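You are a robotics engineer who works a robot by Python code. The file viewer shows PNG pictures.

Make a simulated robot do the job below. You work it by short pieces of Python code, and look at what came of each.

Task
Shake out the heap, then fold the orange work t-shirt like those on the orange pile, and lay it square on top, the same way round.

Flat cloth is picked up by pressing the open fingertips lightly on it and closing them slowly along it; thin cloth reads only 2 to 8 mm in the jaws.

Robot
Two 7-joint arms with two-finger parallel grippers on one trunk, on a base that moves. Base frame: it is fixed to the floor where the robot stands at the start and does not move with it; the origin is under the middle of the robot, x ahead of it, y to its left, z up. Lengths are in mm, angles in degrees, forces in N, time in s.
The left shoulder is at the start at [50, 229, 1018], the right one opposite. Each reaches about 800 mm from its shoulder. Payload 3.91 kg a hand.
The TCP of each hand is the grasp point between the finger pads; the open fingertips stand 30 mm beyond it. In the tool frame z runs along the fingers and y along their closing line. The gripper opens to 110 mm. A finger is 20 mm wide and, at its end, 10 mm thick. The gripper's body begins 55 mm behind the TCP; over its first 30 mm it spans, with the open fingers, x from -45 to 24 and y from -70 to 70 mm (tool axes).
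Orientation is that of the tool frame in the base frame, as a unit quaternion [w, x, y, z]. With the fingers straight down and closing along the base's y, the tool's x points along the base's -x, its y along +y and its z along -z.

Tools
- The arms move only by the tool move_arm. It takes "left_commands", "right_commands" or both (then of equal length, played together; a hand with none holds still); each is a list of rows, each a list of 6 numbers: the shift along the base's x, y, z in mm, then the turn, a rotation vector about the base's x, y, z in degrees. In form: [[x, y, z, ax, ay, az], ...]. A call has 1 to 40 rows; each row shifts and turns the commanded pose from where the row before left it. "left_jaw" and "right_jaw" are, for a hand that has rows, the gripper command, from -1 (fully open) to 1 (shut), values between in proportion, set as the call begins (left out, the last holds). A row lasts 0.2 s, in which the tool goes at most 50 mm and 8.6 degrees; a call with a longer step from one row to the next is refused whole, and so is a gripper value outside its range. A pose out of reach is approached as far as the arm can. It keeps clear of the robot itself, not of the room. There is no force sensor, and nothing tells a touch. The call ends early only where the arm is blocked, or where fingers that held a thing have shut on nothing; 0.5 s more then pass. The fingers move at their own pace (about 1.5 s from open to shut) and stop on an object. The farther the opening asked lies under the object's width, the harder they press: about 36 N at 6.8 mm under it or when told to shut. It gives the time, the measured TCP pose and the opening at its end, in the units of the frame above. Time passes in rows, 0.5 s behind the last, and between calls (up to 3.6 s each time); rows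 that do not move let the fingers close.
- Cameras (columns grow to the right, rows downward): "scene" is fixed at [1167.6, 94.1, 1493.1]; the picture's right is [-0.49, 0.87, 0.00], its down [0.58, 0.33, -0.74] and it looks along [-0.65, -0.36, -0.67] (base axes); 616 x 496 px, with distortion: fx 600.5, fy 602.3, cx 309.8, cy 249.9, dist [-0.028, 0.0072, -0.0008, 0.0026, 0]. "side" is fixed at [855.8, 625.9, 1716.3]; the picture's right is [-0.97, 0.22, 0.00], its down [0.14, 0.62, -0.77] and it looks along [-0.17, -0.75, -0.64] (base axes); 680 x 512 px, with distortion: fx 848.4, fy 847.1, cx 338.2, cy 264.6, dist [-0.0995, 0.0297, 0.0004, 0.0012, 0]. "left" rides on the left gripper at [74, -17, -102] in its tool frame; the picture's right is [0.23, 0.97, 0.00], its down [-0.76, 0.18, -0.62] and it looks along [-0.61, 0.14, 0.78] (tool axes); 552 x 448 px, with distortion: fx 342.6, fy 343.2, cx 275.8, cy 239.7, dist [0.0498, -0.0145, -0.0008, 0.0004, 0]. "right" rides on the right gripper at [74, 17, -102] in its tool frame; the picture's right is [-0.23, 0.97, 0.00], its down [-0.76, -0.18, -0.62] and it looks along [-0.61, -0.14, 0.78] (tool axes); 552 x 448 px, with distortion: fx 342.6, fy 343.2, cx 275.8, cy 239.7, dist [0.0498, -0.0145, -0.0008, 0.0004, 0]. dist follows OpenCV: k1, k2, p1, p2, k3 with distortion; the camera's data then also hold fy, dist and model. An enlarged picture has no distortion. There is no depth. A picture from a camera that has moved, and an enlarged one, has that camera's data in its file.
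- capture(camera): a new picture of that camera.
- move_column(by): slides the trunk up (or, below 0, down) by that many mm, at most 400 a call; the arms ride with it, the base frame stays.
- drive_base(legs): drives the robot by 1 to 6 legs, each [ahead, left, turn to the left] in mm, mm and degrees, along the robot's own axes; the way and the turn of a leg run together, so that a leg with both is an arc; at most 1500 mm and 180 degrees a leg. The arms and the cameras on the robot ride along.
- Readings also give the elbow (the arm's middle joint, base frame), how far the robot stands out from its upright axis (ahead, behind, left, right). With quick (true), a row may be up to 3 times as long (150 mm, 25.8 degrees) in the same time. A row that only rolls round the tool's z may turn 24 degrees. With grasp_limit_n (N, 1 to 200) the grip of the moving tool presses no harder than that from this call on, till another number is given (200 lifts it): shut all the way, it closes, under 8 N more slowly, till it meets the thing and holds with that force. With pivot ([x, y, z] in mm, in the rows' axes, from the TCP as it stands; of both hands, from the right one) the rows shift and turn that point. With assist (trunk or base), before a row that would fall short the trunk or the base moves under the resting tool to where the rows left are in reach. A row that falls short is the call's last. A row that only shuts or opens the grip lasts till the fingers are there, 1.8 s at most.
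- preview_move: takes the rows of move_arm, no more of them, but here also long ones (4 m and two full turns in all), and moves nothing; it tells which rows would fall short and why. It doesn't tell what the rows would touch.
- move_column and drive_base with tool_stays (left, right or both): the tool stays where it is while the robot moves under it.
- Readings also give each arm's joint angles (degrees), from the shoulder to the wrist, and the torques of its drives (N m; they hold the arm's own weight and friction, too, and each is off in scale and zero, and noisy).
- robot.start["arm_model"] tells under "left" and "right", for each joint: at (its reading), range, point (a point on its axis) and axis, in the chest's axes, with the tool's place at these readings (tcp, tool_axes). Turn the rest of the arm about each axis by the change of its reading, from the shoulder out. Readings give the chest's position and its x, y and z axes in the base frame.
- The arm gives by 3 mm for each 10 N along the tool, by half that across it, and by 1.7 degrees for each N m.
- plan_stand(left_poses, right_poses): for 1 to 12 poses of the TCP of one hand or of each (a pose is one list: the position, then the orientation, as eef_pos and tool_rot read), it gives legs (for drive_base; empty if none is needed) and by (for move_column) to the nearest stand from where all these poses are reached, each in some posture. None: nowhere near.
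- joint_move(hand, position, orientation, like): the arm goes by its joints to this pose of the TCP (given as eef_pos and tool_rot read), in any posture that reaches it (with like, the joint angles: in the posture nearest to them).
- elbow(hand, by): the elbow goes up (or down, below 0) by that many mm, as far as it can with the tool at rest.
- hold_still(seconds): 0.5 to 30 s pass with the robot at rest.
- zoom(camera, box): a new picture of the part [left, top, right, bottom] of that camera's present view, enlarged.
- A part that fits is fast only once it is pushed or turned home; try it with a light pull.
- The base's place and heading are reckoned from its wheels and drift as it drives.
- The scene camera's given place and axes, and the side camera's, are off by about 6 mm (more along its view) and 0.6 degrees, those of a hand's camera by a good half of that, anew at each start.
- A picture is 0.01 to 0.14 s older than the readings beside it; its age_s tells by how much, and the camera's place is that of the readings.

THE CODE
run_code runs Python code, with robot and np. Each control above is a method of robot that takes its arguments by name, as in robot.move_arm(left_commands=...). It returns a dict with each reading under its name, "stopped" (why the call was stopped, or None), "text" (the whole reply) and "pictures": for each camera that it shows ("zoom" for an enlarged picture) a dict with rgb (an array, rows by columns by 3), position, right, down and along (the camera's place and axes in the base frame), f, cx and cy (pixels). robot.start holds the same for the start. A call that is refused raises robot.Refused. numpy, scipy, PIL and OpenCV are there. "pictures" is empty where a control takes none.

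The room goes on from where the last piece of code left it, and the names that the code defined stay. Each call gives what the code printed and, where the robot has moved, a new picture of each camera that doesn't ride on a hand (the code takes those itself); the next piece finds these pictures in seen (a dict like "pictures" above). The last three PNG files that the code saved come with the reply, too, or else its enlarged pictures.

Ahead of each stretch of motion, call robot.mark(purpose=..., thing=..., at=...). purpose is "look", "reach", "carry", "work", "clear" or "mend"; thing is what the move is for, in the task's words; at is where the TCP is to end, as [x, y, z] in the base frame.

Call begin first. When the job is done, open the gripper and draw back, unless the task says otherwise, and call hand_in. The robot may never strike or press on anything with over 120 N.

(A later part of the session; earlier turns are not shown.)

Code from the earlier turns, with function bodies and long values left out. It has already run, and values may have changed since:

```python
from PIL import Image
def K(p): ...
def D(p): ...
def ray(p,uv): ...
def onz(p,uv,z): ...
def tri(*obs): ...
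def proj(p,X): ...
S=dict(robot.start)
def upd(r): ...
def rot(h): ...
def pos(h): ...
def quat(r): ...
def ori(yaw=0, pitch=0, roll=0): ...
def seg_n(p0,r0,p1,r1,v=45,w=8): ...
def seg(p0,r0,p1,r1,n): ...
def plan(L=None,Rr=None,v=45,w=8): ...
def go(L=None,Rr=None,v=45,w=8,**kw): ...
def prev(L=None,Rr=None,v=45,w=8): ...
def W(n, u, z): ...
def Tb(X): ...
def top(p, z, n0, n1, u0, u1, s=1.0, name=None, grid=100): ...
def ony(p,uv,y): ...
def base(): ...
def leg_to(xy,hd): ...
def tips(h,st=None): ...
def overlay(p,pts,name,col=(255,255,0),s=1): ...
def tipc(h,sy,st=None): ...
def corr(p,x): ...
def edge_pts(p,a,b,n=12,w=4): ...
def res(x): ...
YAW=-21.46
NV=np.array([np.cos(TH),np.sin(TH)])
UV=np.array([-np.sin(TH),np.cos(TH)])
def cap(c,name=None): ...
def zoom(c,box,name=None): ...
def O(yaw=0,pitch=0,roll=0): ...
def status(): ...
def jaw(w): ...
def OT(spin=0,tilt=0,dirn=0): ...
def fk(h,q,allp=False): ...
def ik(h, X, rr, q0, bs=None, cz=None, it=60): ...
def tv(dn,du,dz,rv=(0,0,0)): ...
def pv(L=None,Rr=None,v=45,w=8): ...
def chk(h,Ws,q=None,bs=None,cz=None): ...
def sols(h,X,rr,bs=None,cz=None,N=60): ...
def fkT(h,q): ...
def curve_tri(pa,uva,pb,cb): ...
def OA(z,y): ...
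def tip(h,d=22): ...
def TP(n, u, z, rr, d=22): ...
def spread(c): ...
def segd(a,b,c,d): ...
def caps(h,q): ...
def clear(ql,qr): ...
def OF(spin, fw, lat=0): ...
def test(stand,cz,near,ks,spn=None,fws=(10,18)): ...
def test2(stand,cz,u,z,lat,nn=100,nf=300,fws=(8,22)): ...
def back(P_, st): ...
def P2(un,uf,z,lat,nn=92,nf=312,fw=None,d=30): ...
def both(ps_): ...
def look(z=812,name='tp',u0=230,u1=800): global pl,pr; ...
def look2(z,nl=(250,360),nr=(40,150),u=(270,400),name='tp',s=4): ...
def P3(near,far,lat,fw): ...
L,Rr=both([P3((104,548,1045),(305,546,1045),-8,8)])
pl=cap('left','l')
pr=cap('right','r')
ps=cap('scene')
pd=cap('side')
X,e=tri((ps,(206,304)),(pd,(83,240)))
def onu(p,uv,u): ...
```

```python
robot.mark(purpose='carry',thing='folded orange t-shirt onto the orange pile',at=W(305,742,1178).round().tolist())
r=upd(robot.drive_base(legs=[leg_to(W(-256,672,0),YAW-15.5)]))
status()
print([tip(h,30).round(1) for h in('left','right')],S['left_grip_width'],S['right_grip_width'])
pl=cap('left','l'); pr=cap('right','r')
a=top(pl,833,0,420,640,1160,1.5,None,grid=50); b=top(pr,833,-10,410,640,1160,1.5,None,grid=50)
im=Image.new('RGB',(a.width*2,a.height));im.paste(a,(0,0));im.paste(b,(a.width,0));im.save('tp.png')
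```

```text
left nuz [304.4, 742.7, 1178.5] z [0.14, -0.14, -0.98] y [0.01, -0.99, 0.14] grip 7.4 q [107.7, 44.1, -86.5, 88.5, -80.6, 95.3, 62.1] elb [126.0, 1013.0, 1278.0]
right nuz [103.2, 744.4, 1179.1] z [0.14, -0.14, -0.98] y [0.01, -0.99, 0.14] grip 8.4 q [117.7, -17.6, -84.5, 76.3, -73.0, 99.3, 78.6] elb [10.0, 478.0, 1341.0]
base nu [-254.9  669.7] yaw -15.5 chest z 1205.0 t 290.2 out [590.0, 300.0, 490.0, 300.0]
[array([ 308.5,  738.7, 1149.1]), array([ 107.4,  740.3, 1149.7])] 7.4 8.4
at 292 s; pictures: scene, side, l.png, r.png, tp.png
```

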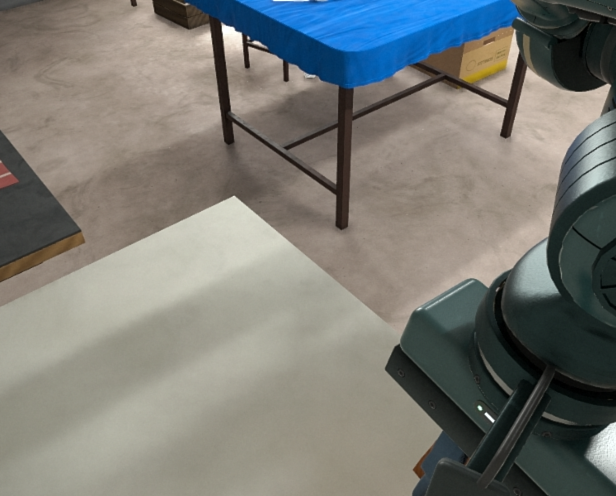

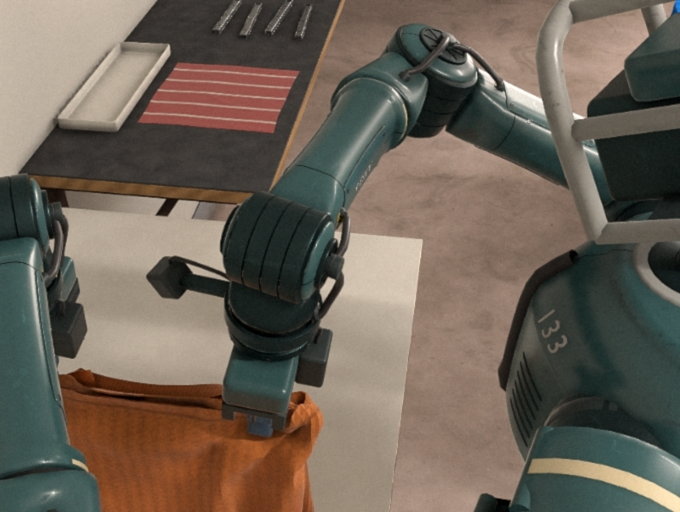

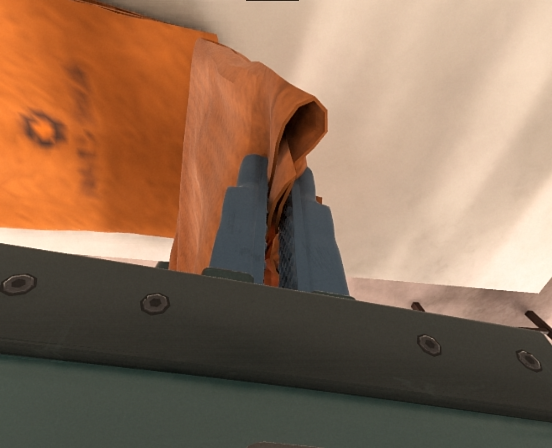

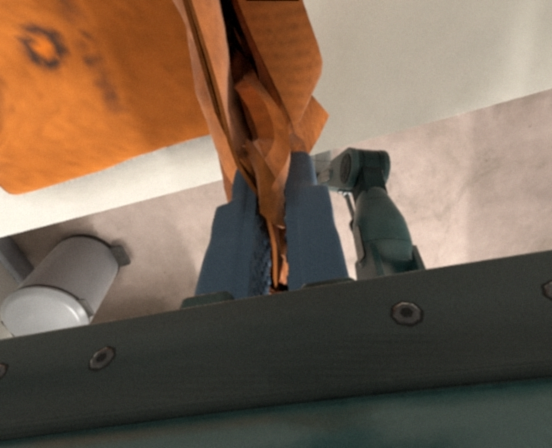

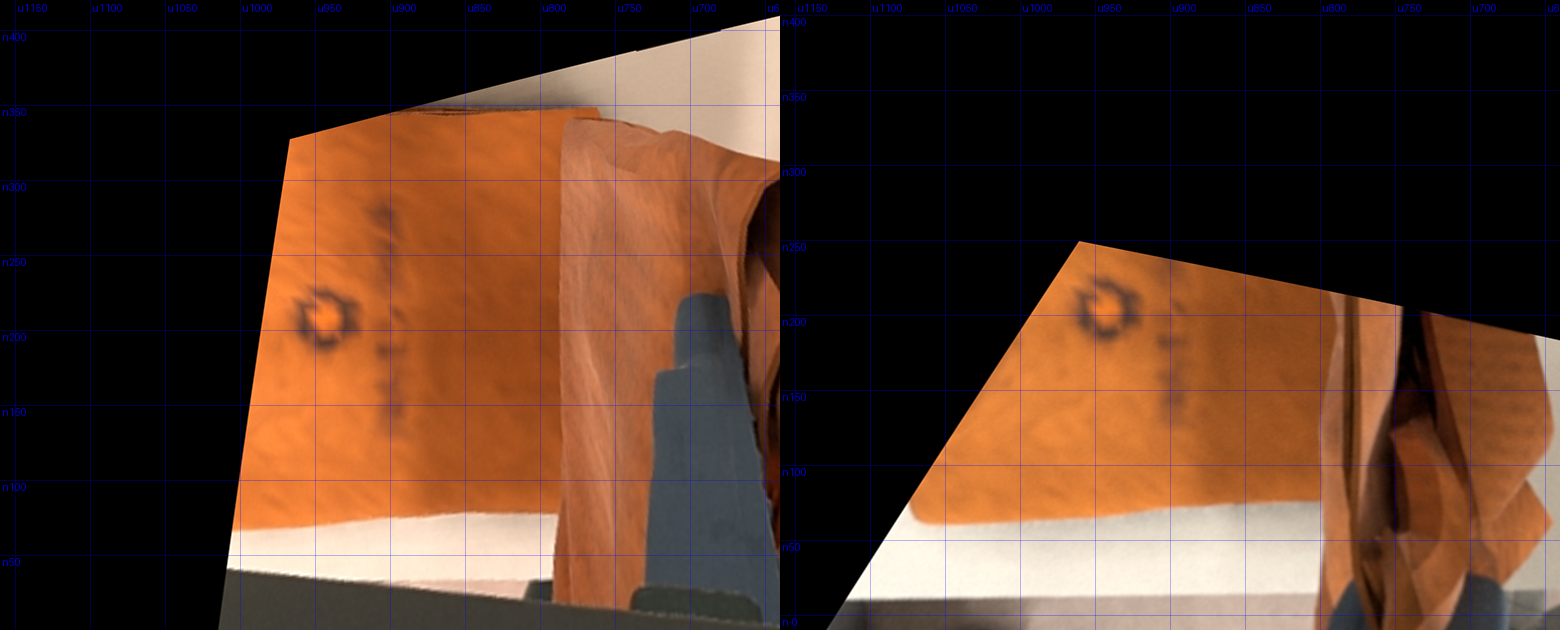

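```python
for st,u,z,lat,fw in [(670,755,1104,-9,9),(670,760,1104,-9,9),(970,755,1104,-9,9),(980,755,1104,-9,9),(970,1040,860,-6,10),(970,1080,860,0,10),(970,1090,860,2,10),(970,1090,920,2,10)]:
    print(st,u,z,lat,test2((-255,st,-15.5),1205,u,z,lat,118,319,(fw,fw)))
Wp=[P3((116,714,1138),(317,714,1138),-9,9),P3((119,708,1105),(320,710,1105),-9,9),P3((119,753,1103),(320,755,1103),-9,9)]
L,Rr=both(Wp)
print(robot.preview_move(**plan(L,Rr,v=[14,14,11]))['text'][:200])
```

```text
670 755 1104 -9 (False, 37)
670 760 1104 -9 (False, 37)
970 755 1104 -9 (True, 39)
980 755 1104 -9 (True, 39)
970 1040 860 -6 (True, 38)
970 1080 860 0 (True, 38)
970 1090 860 2 (True, 38)
970 1090 920 2 (False, 38)
every row is in reach
at 292 s; pictures: scene, side
```

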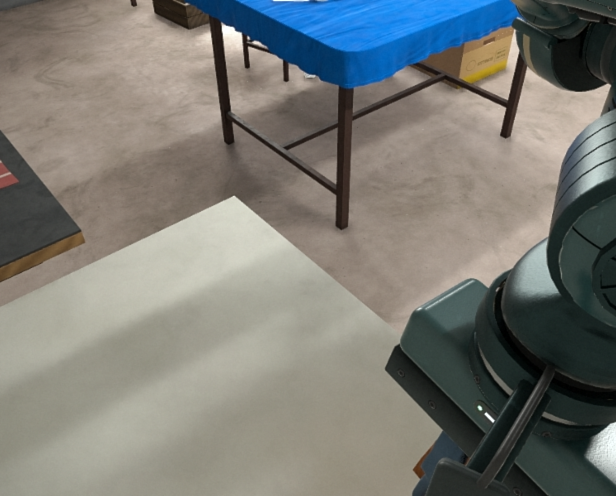

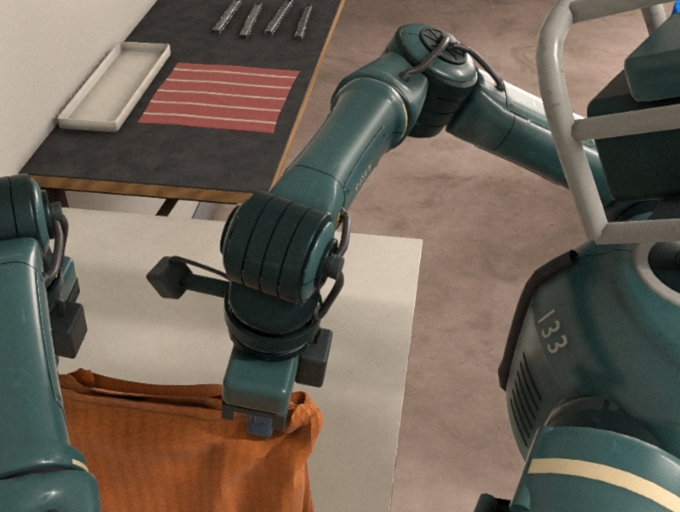

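```python
Wp[2]=P3((119,743,1103),(320,745,1103),-10,9)
robot.mark(purpose='carry',thing='folded orange t-shirt onto the orange pile',at=Wp[2][0][0].round().tolist())
L,Rr=both(Wp)
go(L,Rr,v=[14,14,11])
status()
pl=cap('left','l'); pr=cap('right','r')
a=top(pl,833,0,420,640,1000,2,'tp',grid=50)
```

```text
left nuz [313.9, 750.2, 1132.0] z [0.16, -0.17, -0.97] y [0.0, -0.98, 0.17] grip 7.4 q [102.3, 47.7, -87.2, 91.9, -84.3, 88.5, 61.2] elb [123.0, 1029.0, 1254.0]
right nuz [113.8, 748.2, 1132.0] z [0.16, -0.17, -0.97] y [0.0, -0.99, 0.17] grip 8.4 q [114.1, -19.7, -89.6, 76.9, -76.9, 95.8, 79.7] elb [17.0, 487.0, 1321.0]
base nu [-254.9  669.9] yaw -15.5 chest z 1205.0 t 294.0 out [600.0, 300.0, 510.0, 300.0]
at 295 s; pictures: scene, side, l.png, r.png, tp.png
```

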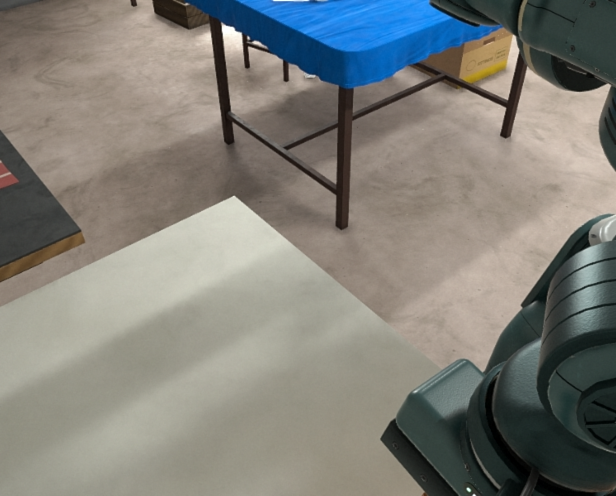

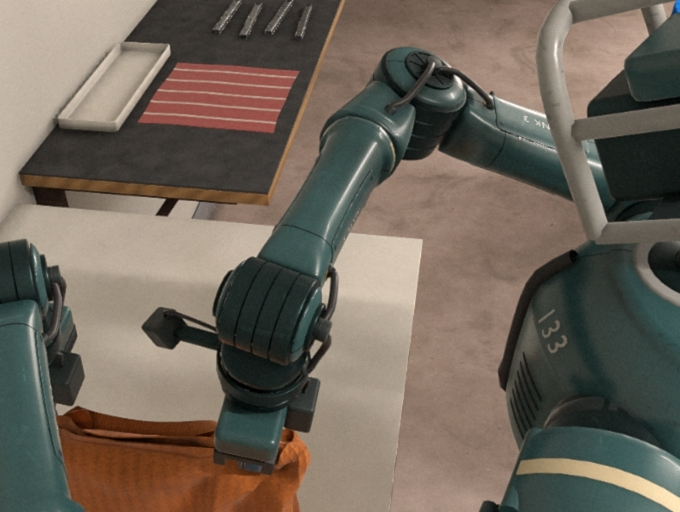

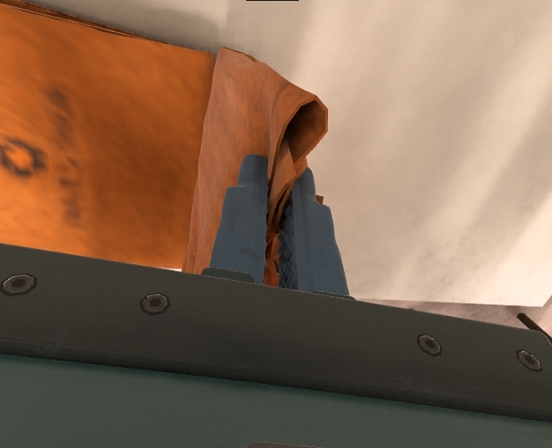

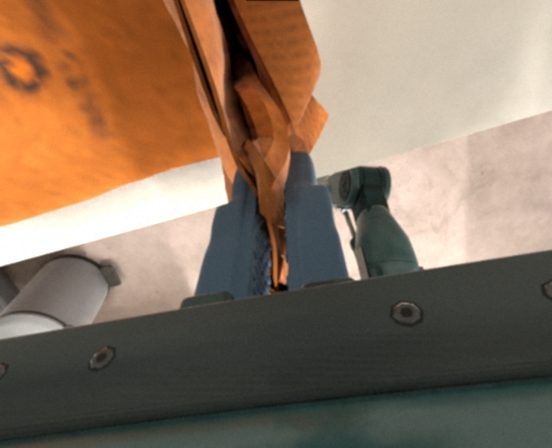

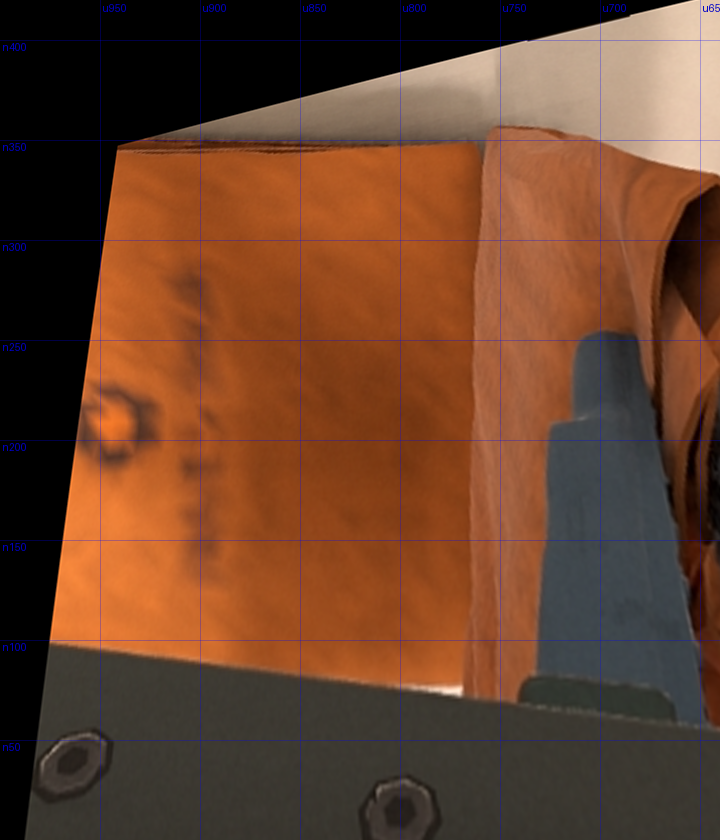

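```python
r=upd(robot.drive_base(legs=[leg_to(W(-256,966,0),YAW-15)],tool_stays='both'))
status()
print([tip(h,30).round(1) for h in('left','right')],S['left_grip_width'],S['right_grip_width'])
pl=cap('left','l'); pr=cap('right','r')
a=top(pl,833,0,420,640,1100,1.6,None,grid=50); b=top(pr,833,-10,410,640,1100,1.6,None,grid=50)
im=Image.new('RGB',(a.width*2,a.height));im.paste(a,(0,0));im.paste(b,(a.width,0));im.save('tp.png')
```

```text
left nuz [312.9, 749.3, 1132.5] z [0.15, -0.17, -0.97] y [0.0, -0.98, 0.17] grip 7.4 q [101.6, -10.1, -88.3, 33.8, -85.8, 86.1, 60.2] elb [116.0, 1027.0, 1267.0]
right nuz [113.1, 746.6, 1132.3] z [0.16, -0.17, -0.97] y [0.0, -0.98, 0.17] grip 8.4 q [111.4, 33.5, -93.0, 112.8, -82.7, 96.3, 62.4] elb [-65.0, 518.0, 1303.0]
base nu [-253.6  964.8] yaw -15.1 chest z 1205.8 t 301.2 out [680.0, 300.0, 300.0, 440.0]
[array([ 317.5,  744.1, 1103.3]), array([ 117.8,  741.5, 1103.1])] 7.4 8.4
at 302 s; pictures: scene, side, l.png, r.png, tp.png
```

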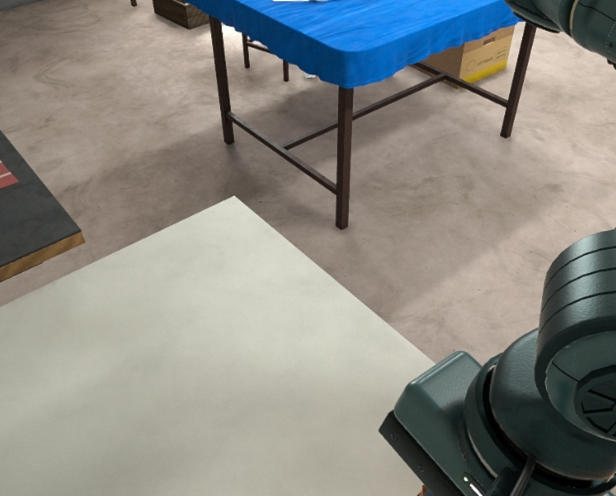

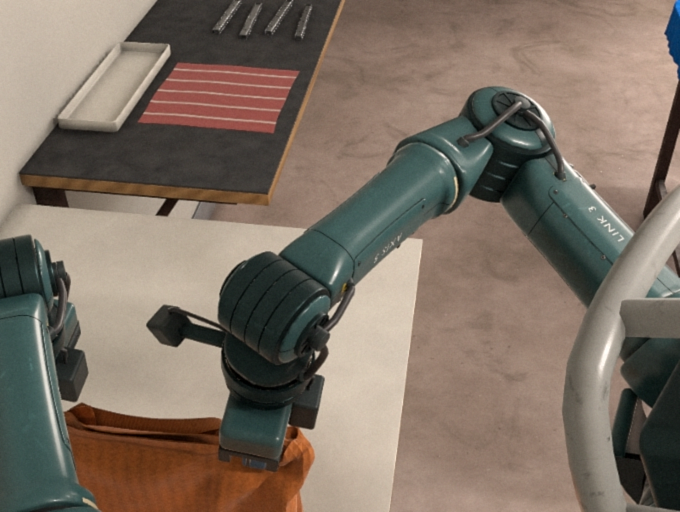

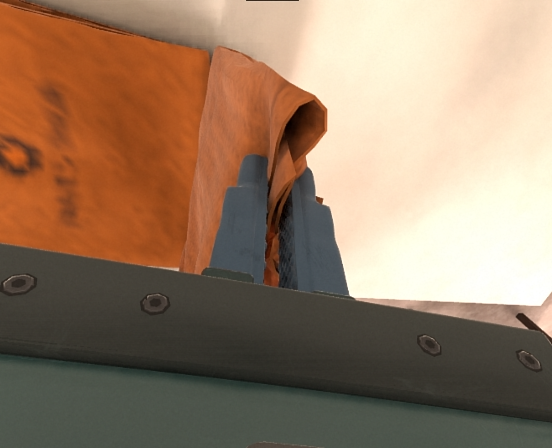

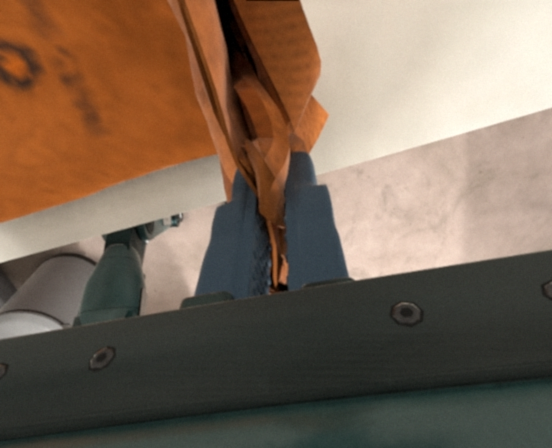

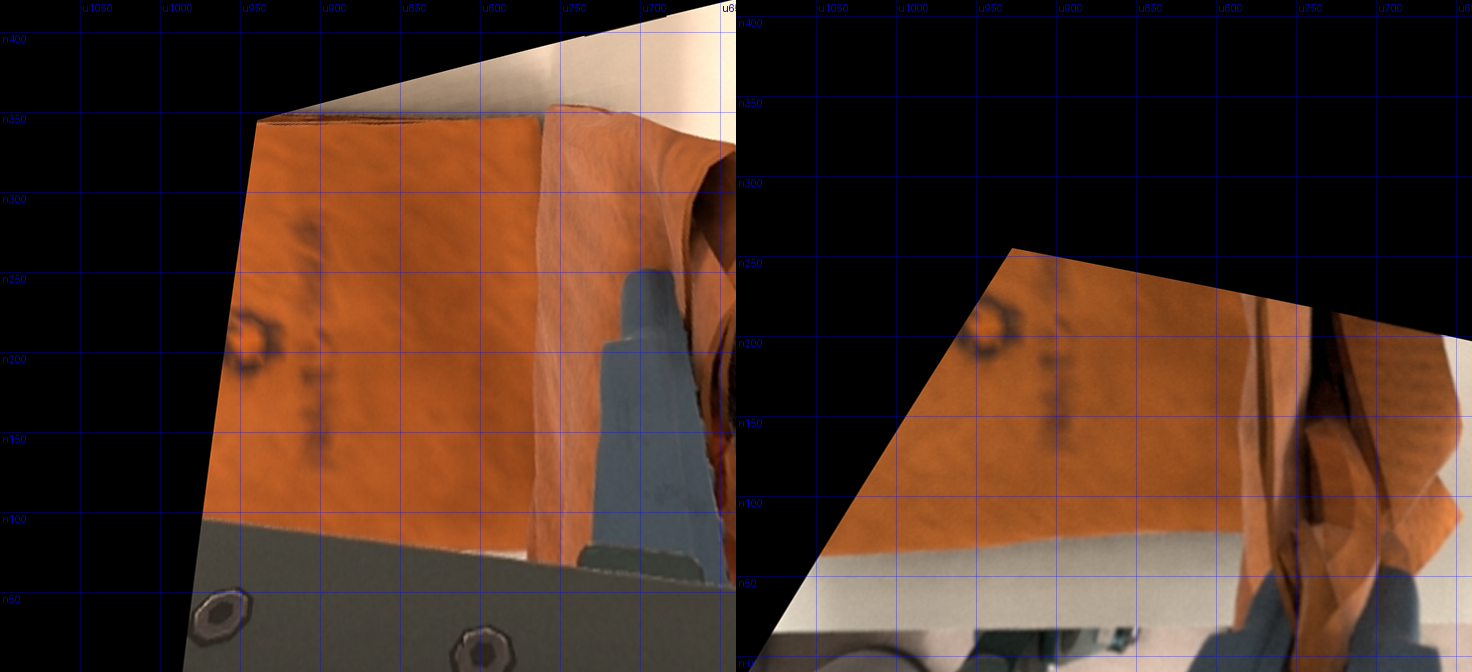

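```python
a,b=P3((108,1035,868),(308,1038,868),-7,9)
robot.mark(purpose='carry',thing='folded orange t-shirt onto the orange pile',at=a[0].round().tolist())
Wp=[P3((117,788,1095),(317,791,1095),-10,9),P3((116,838,1063),(316,841,1063),-10,9),P3((114,888,1015),(314,892,1015),-9,9),P3((113,925,978),(313,930,978),-8,9)]
L,Rr=both(Wp)
print(robot.preview_move(**plan(L,Rr,v=22))['text'][:200])
go(L,Rr,v=22)
def look3(z=845,name='tp',u0=690,u1=1160,s=2):
    global pl,pr
    print([tip(h,30).round(1) for h in('left','right')],S['left_grip_width'],S['right_grip_width'])
    pl=cap('left','l'); pr=cap('right','r')
    a=top(pl,z,130,400,u0,u1,s,None,grid=50); b=top(pr,z,10,250,u0,u1,s,None,grid=50)
    im=Image.new('RGB',(a.width,a.height+b.height));im.paste(a,(0,0));im.paste(b,(0,a.height));im.save(name+'.png')
look3()
```

```text
every row is in reach
[array([313.2, 930.9, 978.3]), array([113.3, 924.5, 978.2])] 7.4 8.4
at 305 s; pictures: scene, side, l.png, r.png, tp.png
```

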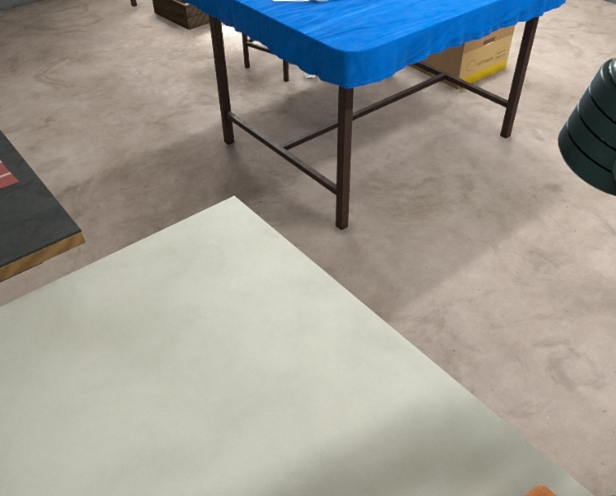

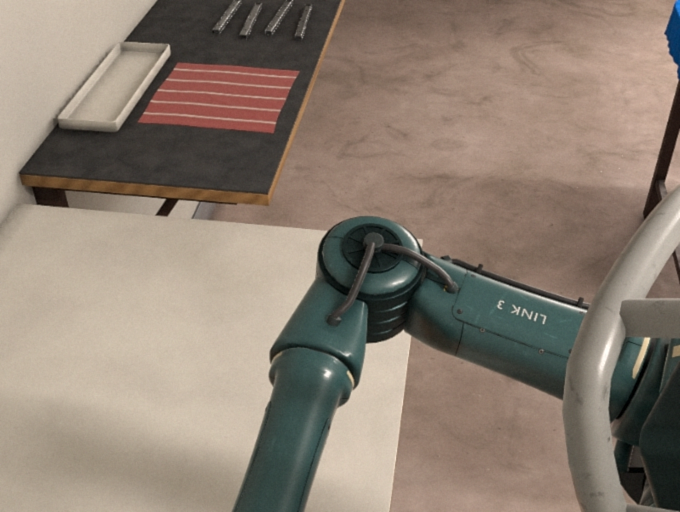

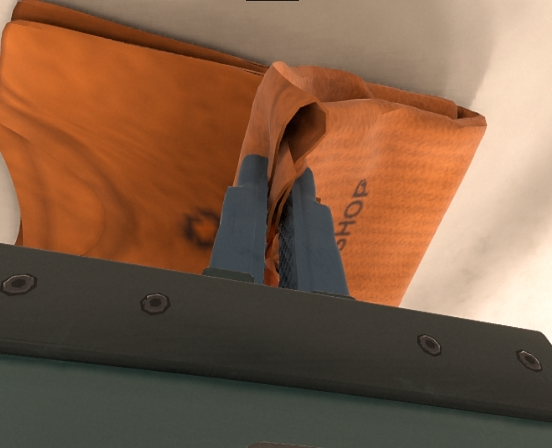

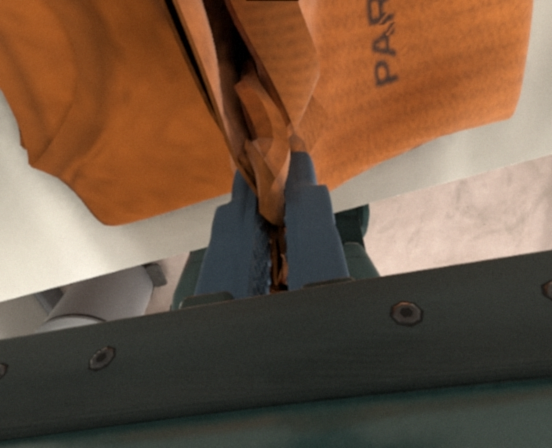

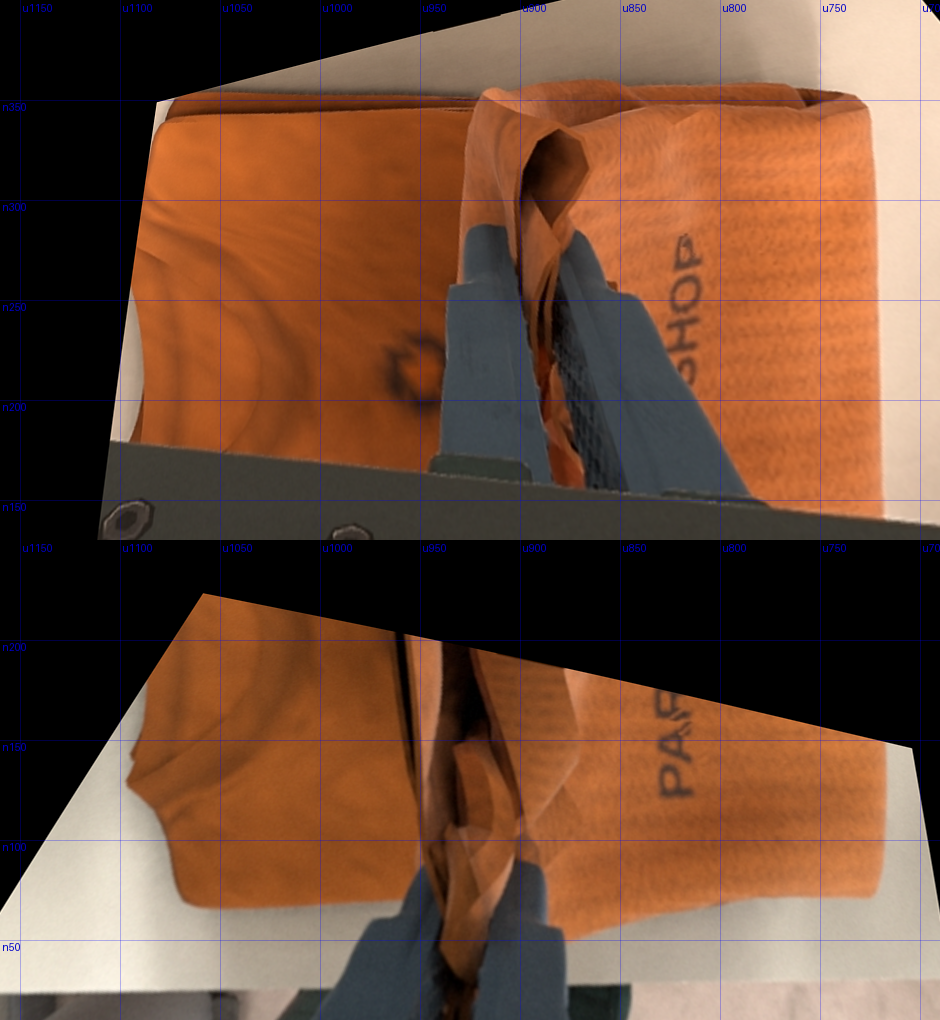

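```python
L,Rr=both([P3((112,960,972),(312,962,972),-8,9)])
go(L,Rr,v=12)
PLa,PRa=pl,pr
look3(850)
z1=zoom('scene',[480,440,616,496],'z1')
```

```text
[array([311.8, 961.2, 971.8]), array([111.4, 959.7, 971.1])] 7.4 8.4
at 307 s; pictures: scene, side, r.png, tp.png, z1.png
```

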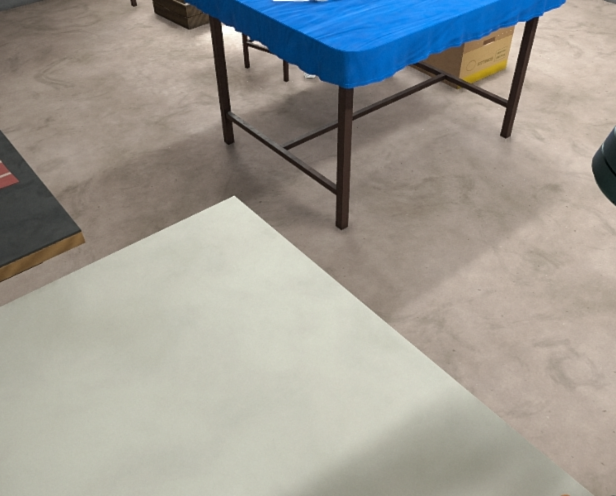

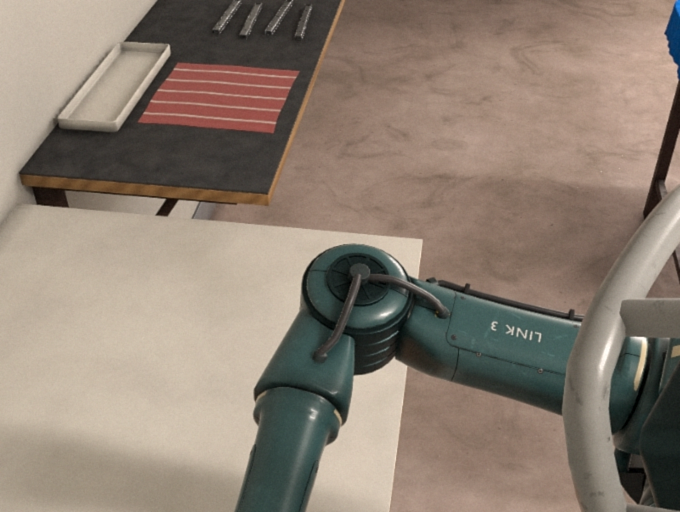

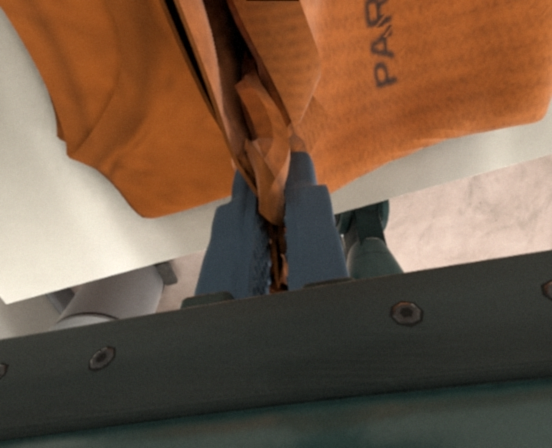

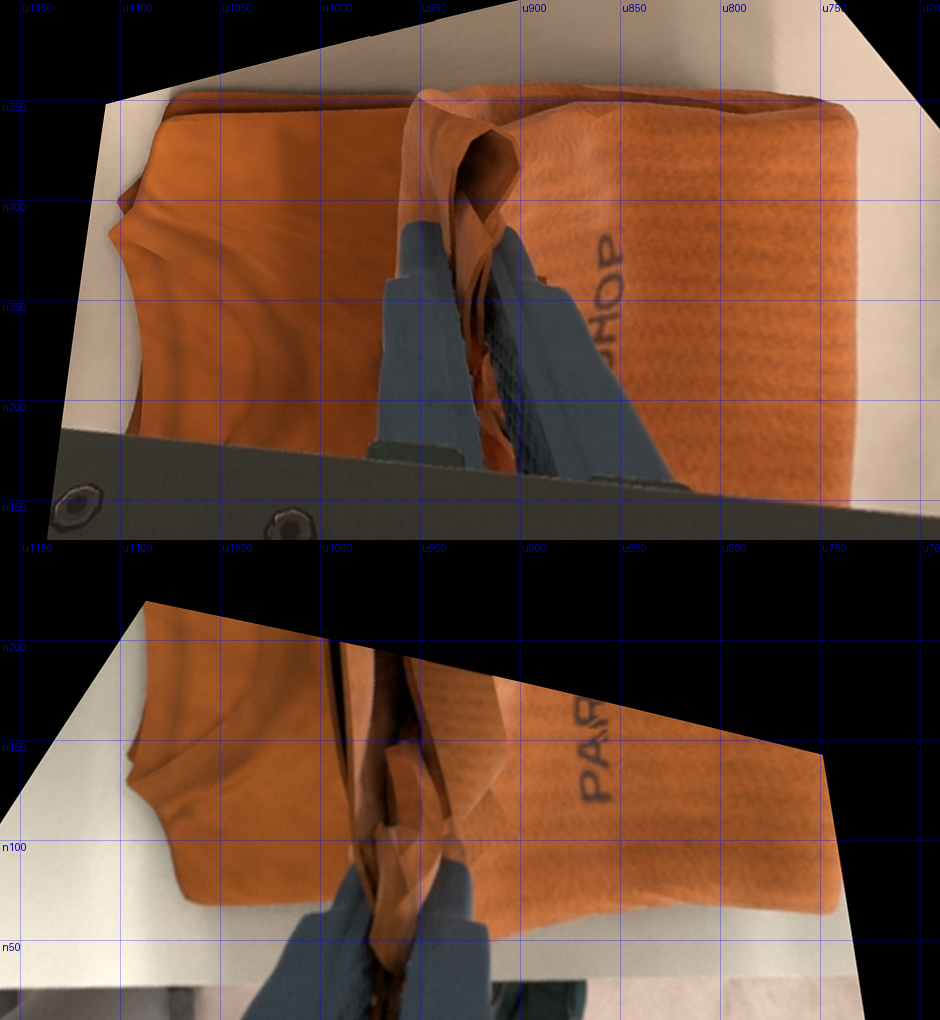

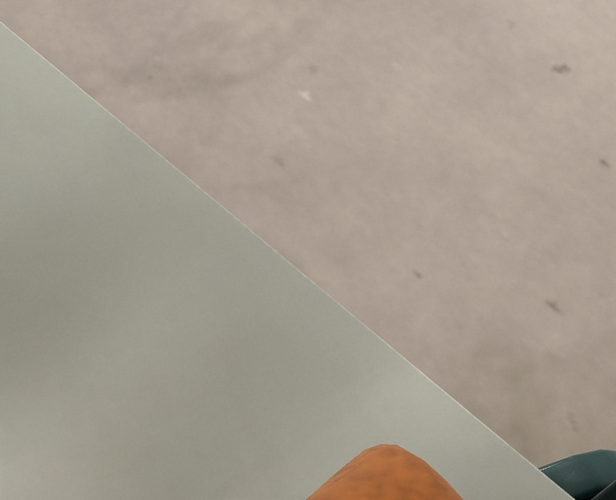

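```python
L,Rr=both([P3((110,1002,930),(310,1004,930),-8,9),P3((108,1028,884),(309,1031,884),-8,9)])
print(robot.preview_move(**plan(L,Rr,v=16))['text'][:200])
go(L,Rr,v=16)
look3(852)
z1=zoom('scene',[480,440,616,496],'z1')
```

```text
every row is in reach
[array([ 309. , 1031.3,  883.6]), array([ 108.3, 1028. ,  884.6])] 7.4 8.4
at 310 s; pictures: scene, side, r.png, tp.png, z1.png
```

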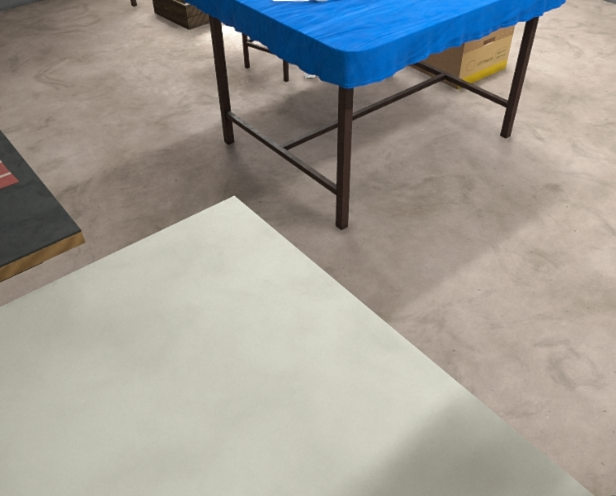

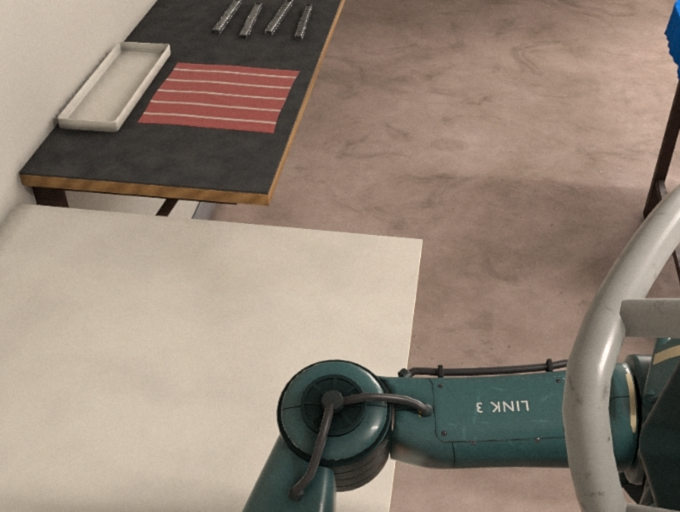

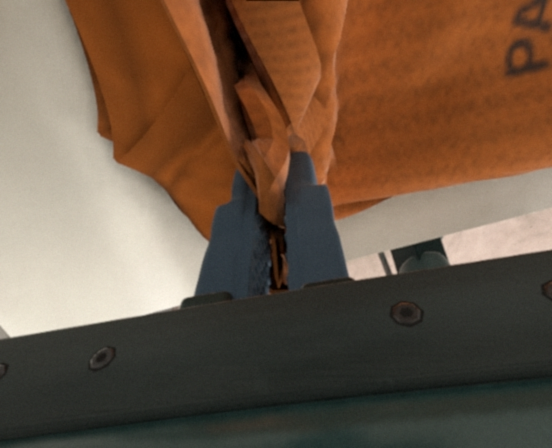

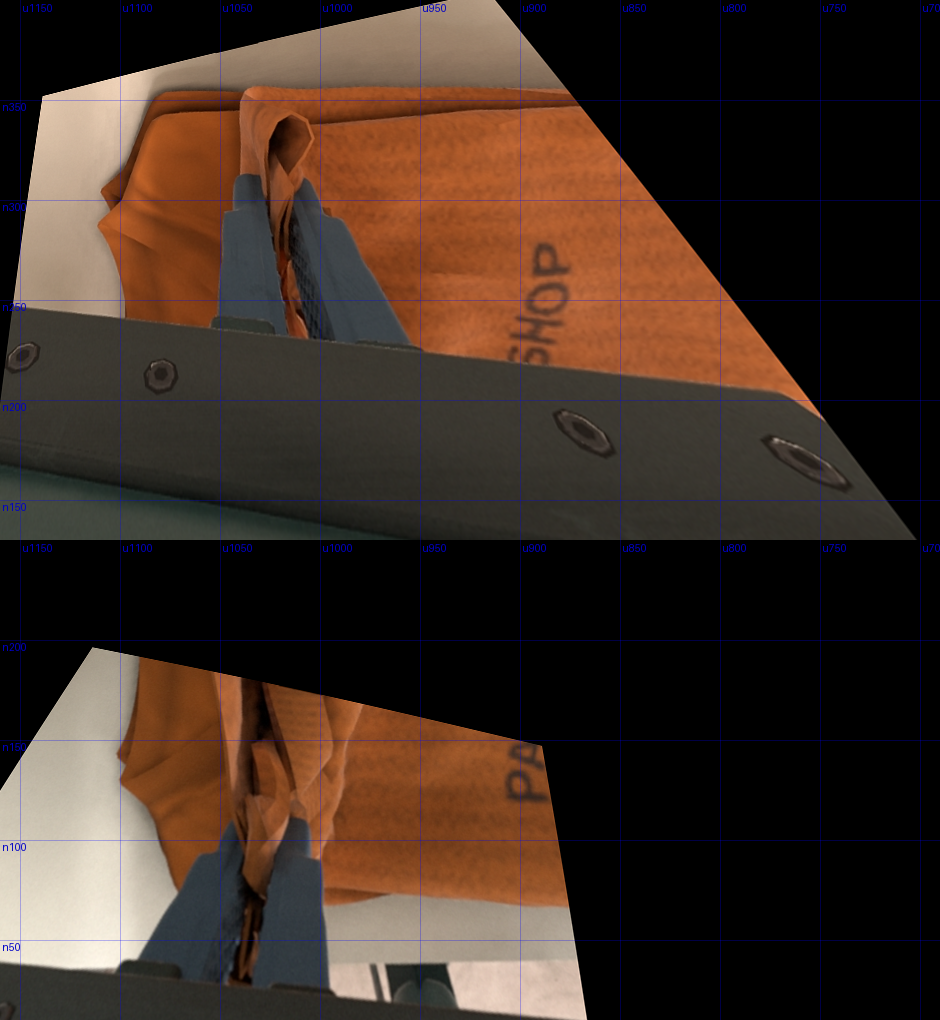

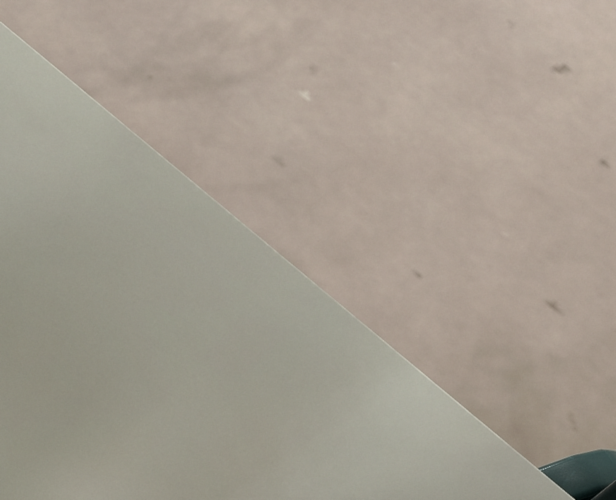

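```python
def P4(near,far,latn,latf,fw=9): return TP(*far,OF(180,fw,latf),30),TP(*near,OF(-180,fw,latn),30)
W1=P4((108,1036,868),(308,1046,868),-7,-10)
W2=[P4((108,1038,865),(308,1048,865),-7,-10),P4((108,1041,863),(308,1051,863),-6,-10),P4((108,1088,861),(308,1098,861),2,-12),P4((104,1088,905),(310,1098,905),3,-8)]
L,Rr=both([W1]+W2)
print(robot.preview_move(**plan(L,Rr,v=20))['text'][:400])
L,Rr=both([W1])
go(L,Rr,v=8)
look3(858)
```

```text
every row is in reach
[array([ 308.1, 1045.1,  869.3]), array([ 107.8, 1035.8,  868.2])] 7.4 8.6
at 311 s; pictures: scene, side, l.png, r.png, tp.png
```

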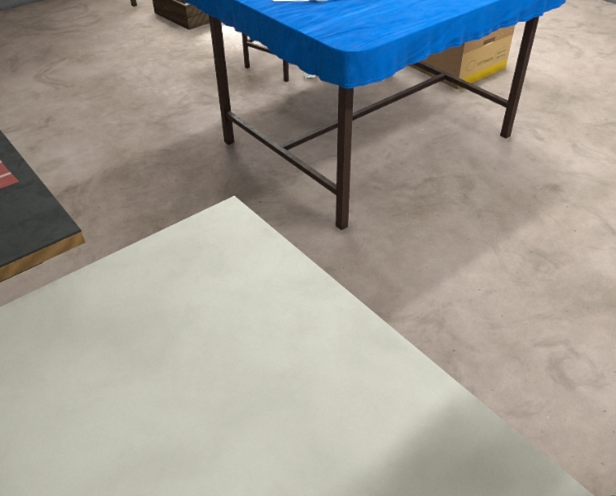

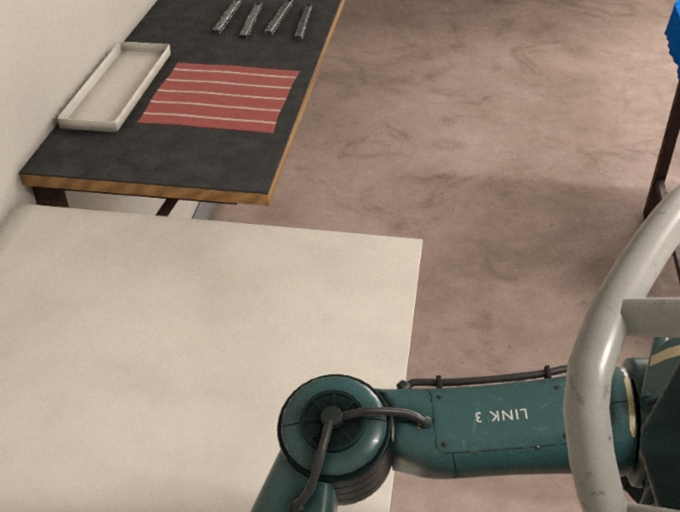

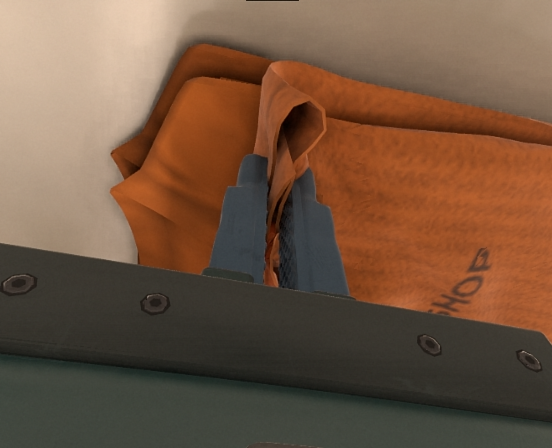

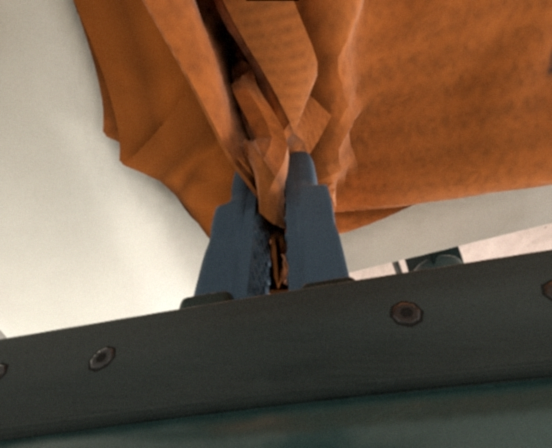

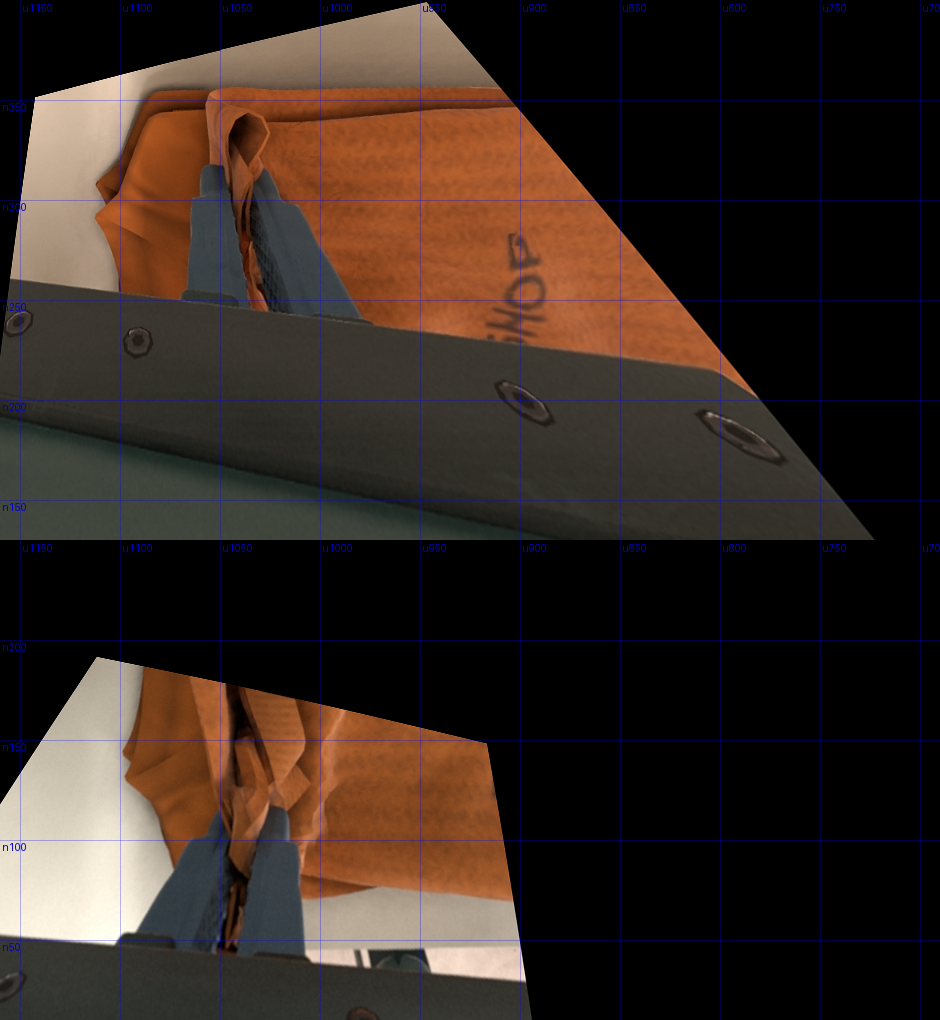

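```python
W2=[P4((108,1038,867),(308,1047,868),-7,-10),P4((108,1041,865),(308,1050,866),-6,-10),P4((108,1091,863),(308,1100,864),2,-12),P4((104,1088,915),(310,1098,915),3,-8)]
robot.mark(purpose='clear',thing='orange t-shirt on the pile',at=W2[-1][0][0].round().tolist())
L,Rr=both(W2)
c=plan(L,Rr,v=[2,2,9,22])
print(robot.preview_move(**c)['text'][:200])
r=upd(robot.move_arm(**c,left_jaw=jaw(24),right_jaw=jaw(24)))
look3(855,u0=850,u1=1180,s=2.5)
```

```text
every row is in reach
[array([ 310.3, 1098.6,  913.8]), array([ 103.9, 1088.3,  914.4])] 23.6 23.6
at 314 s; pictures: scene, side, l.png, r.png, tp.png
```

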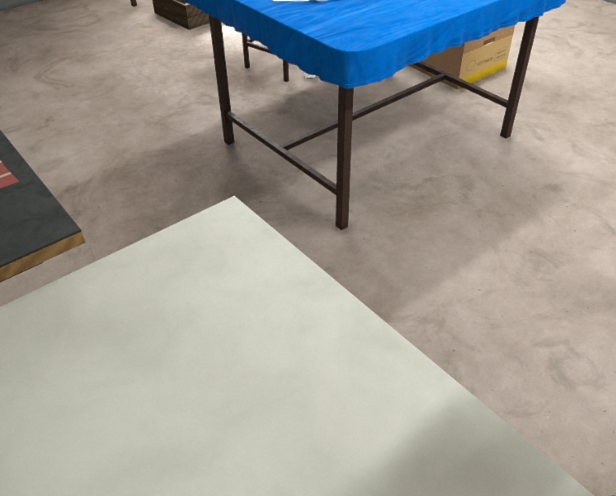

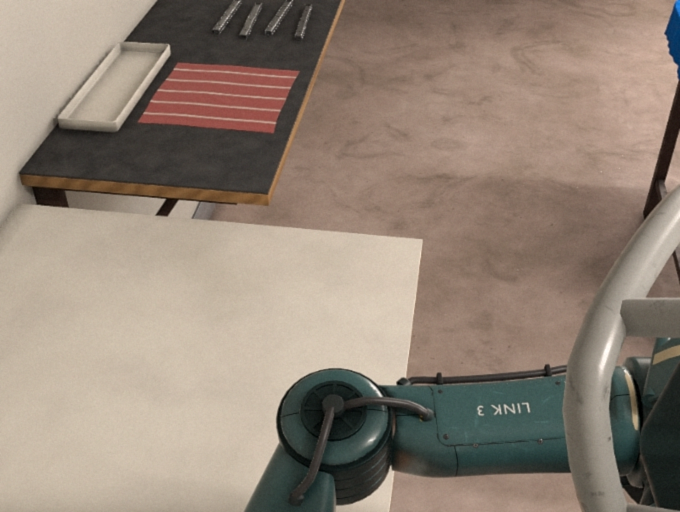

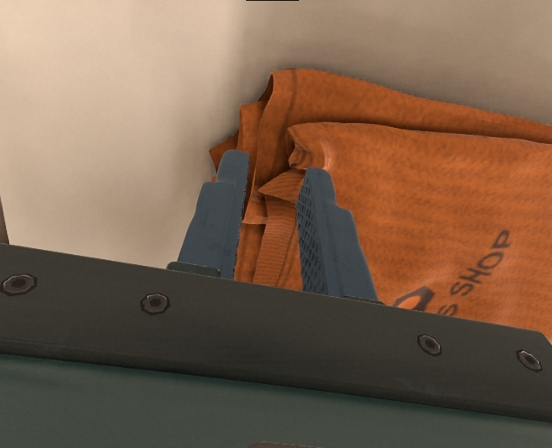

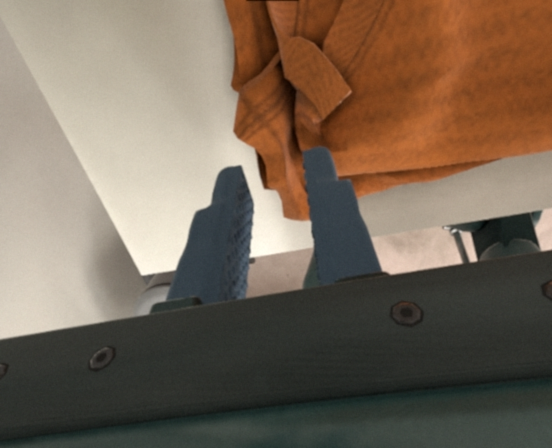

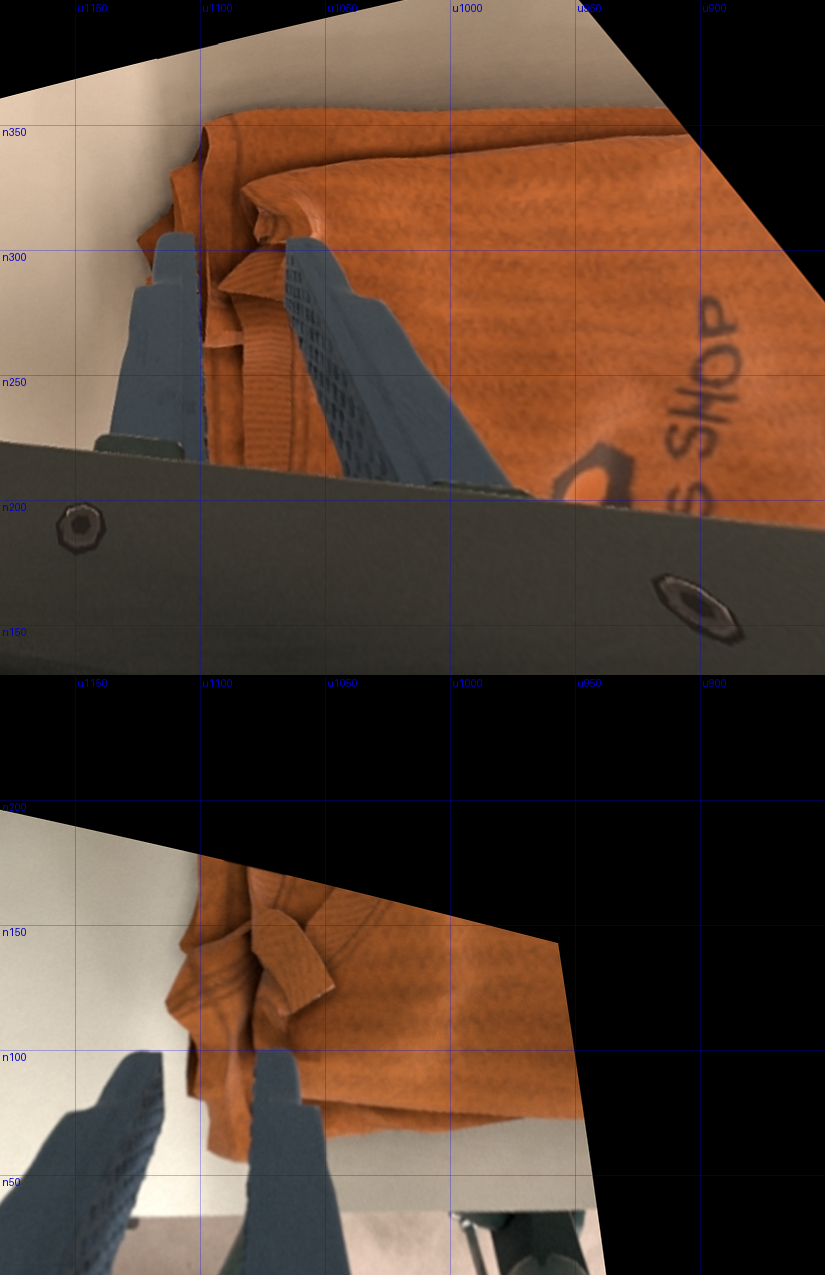

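```python
z1=zoom('right',[200,0,420,230],'z1'); z2=zoom('left',[190,55,430,300],'z2')
```

```text
at 314 s; pictures: z1.png, z2.png
```

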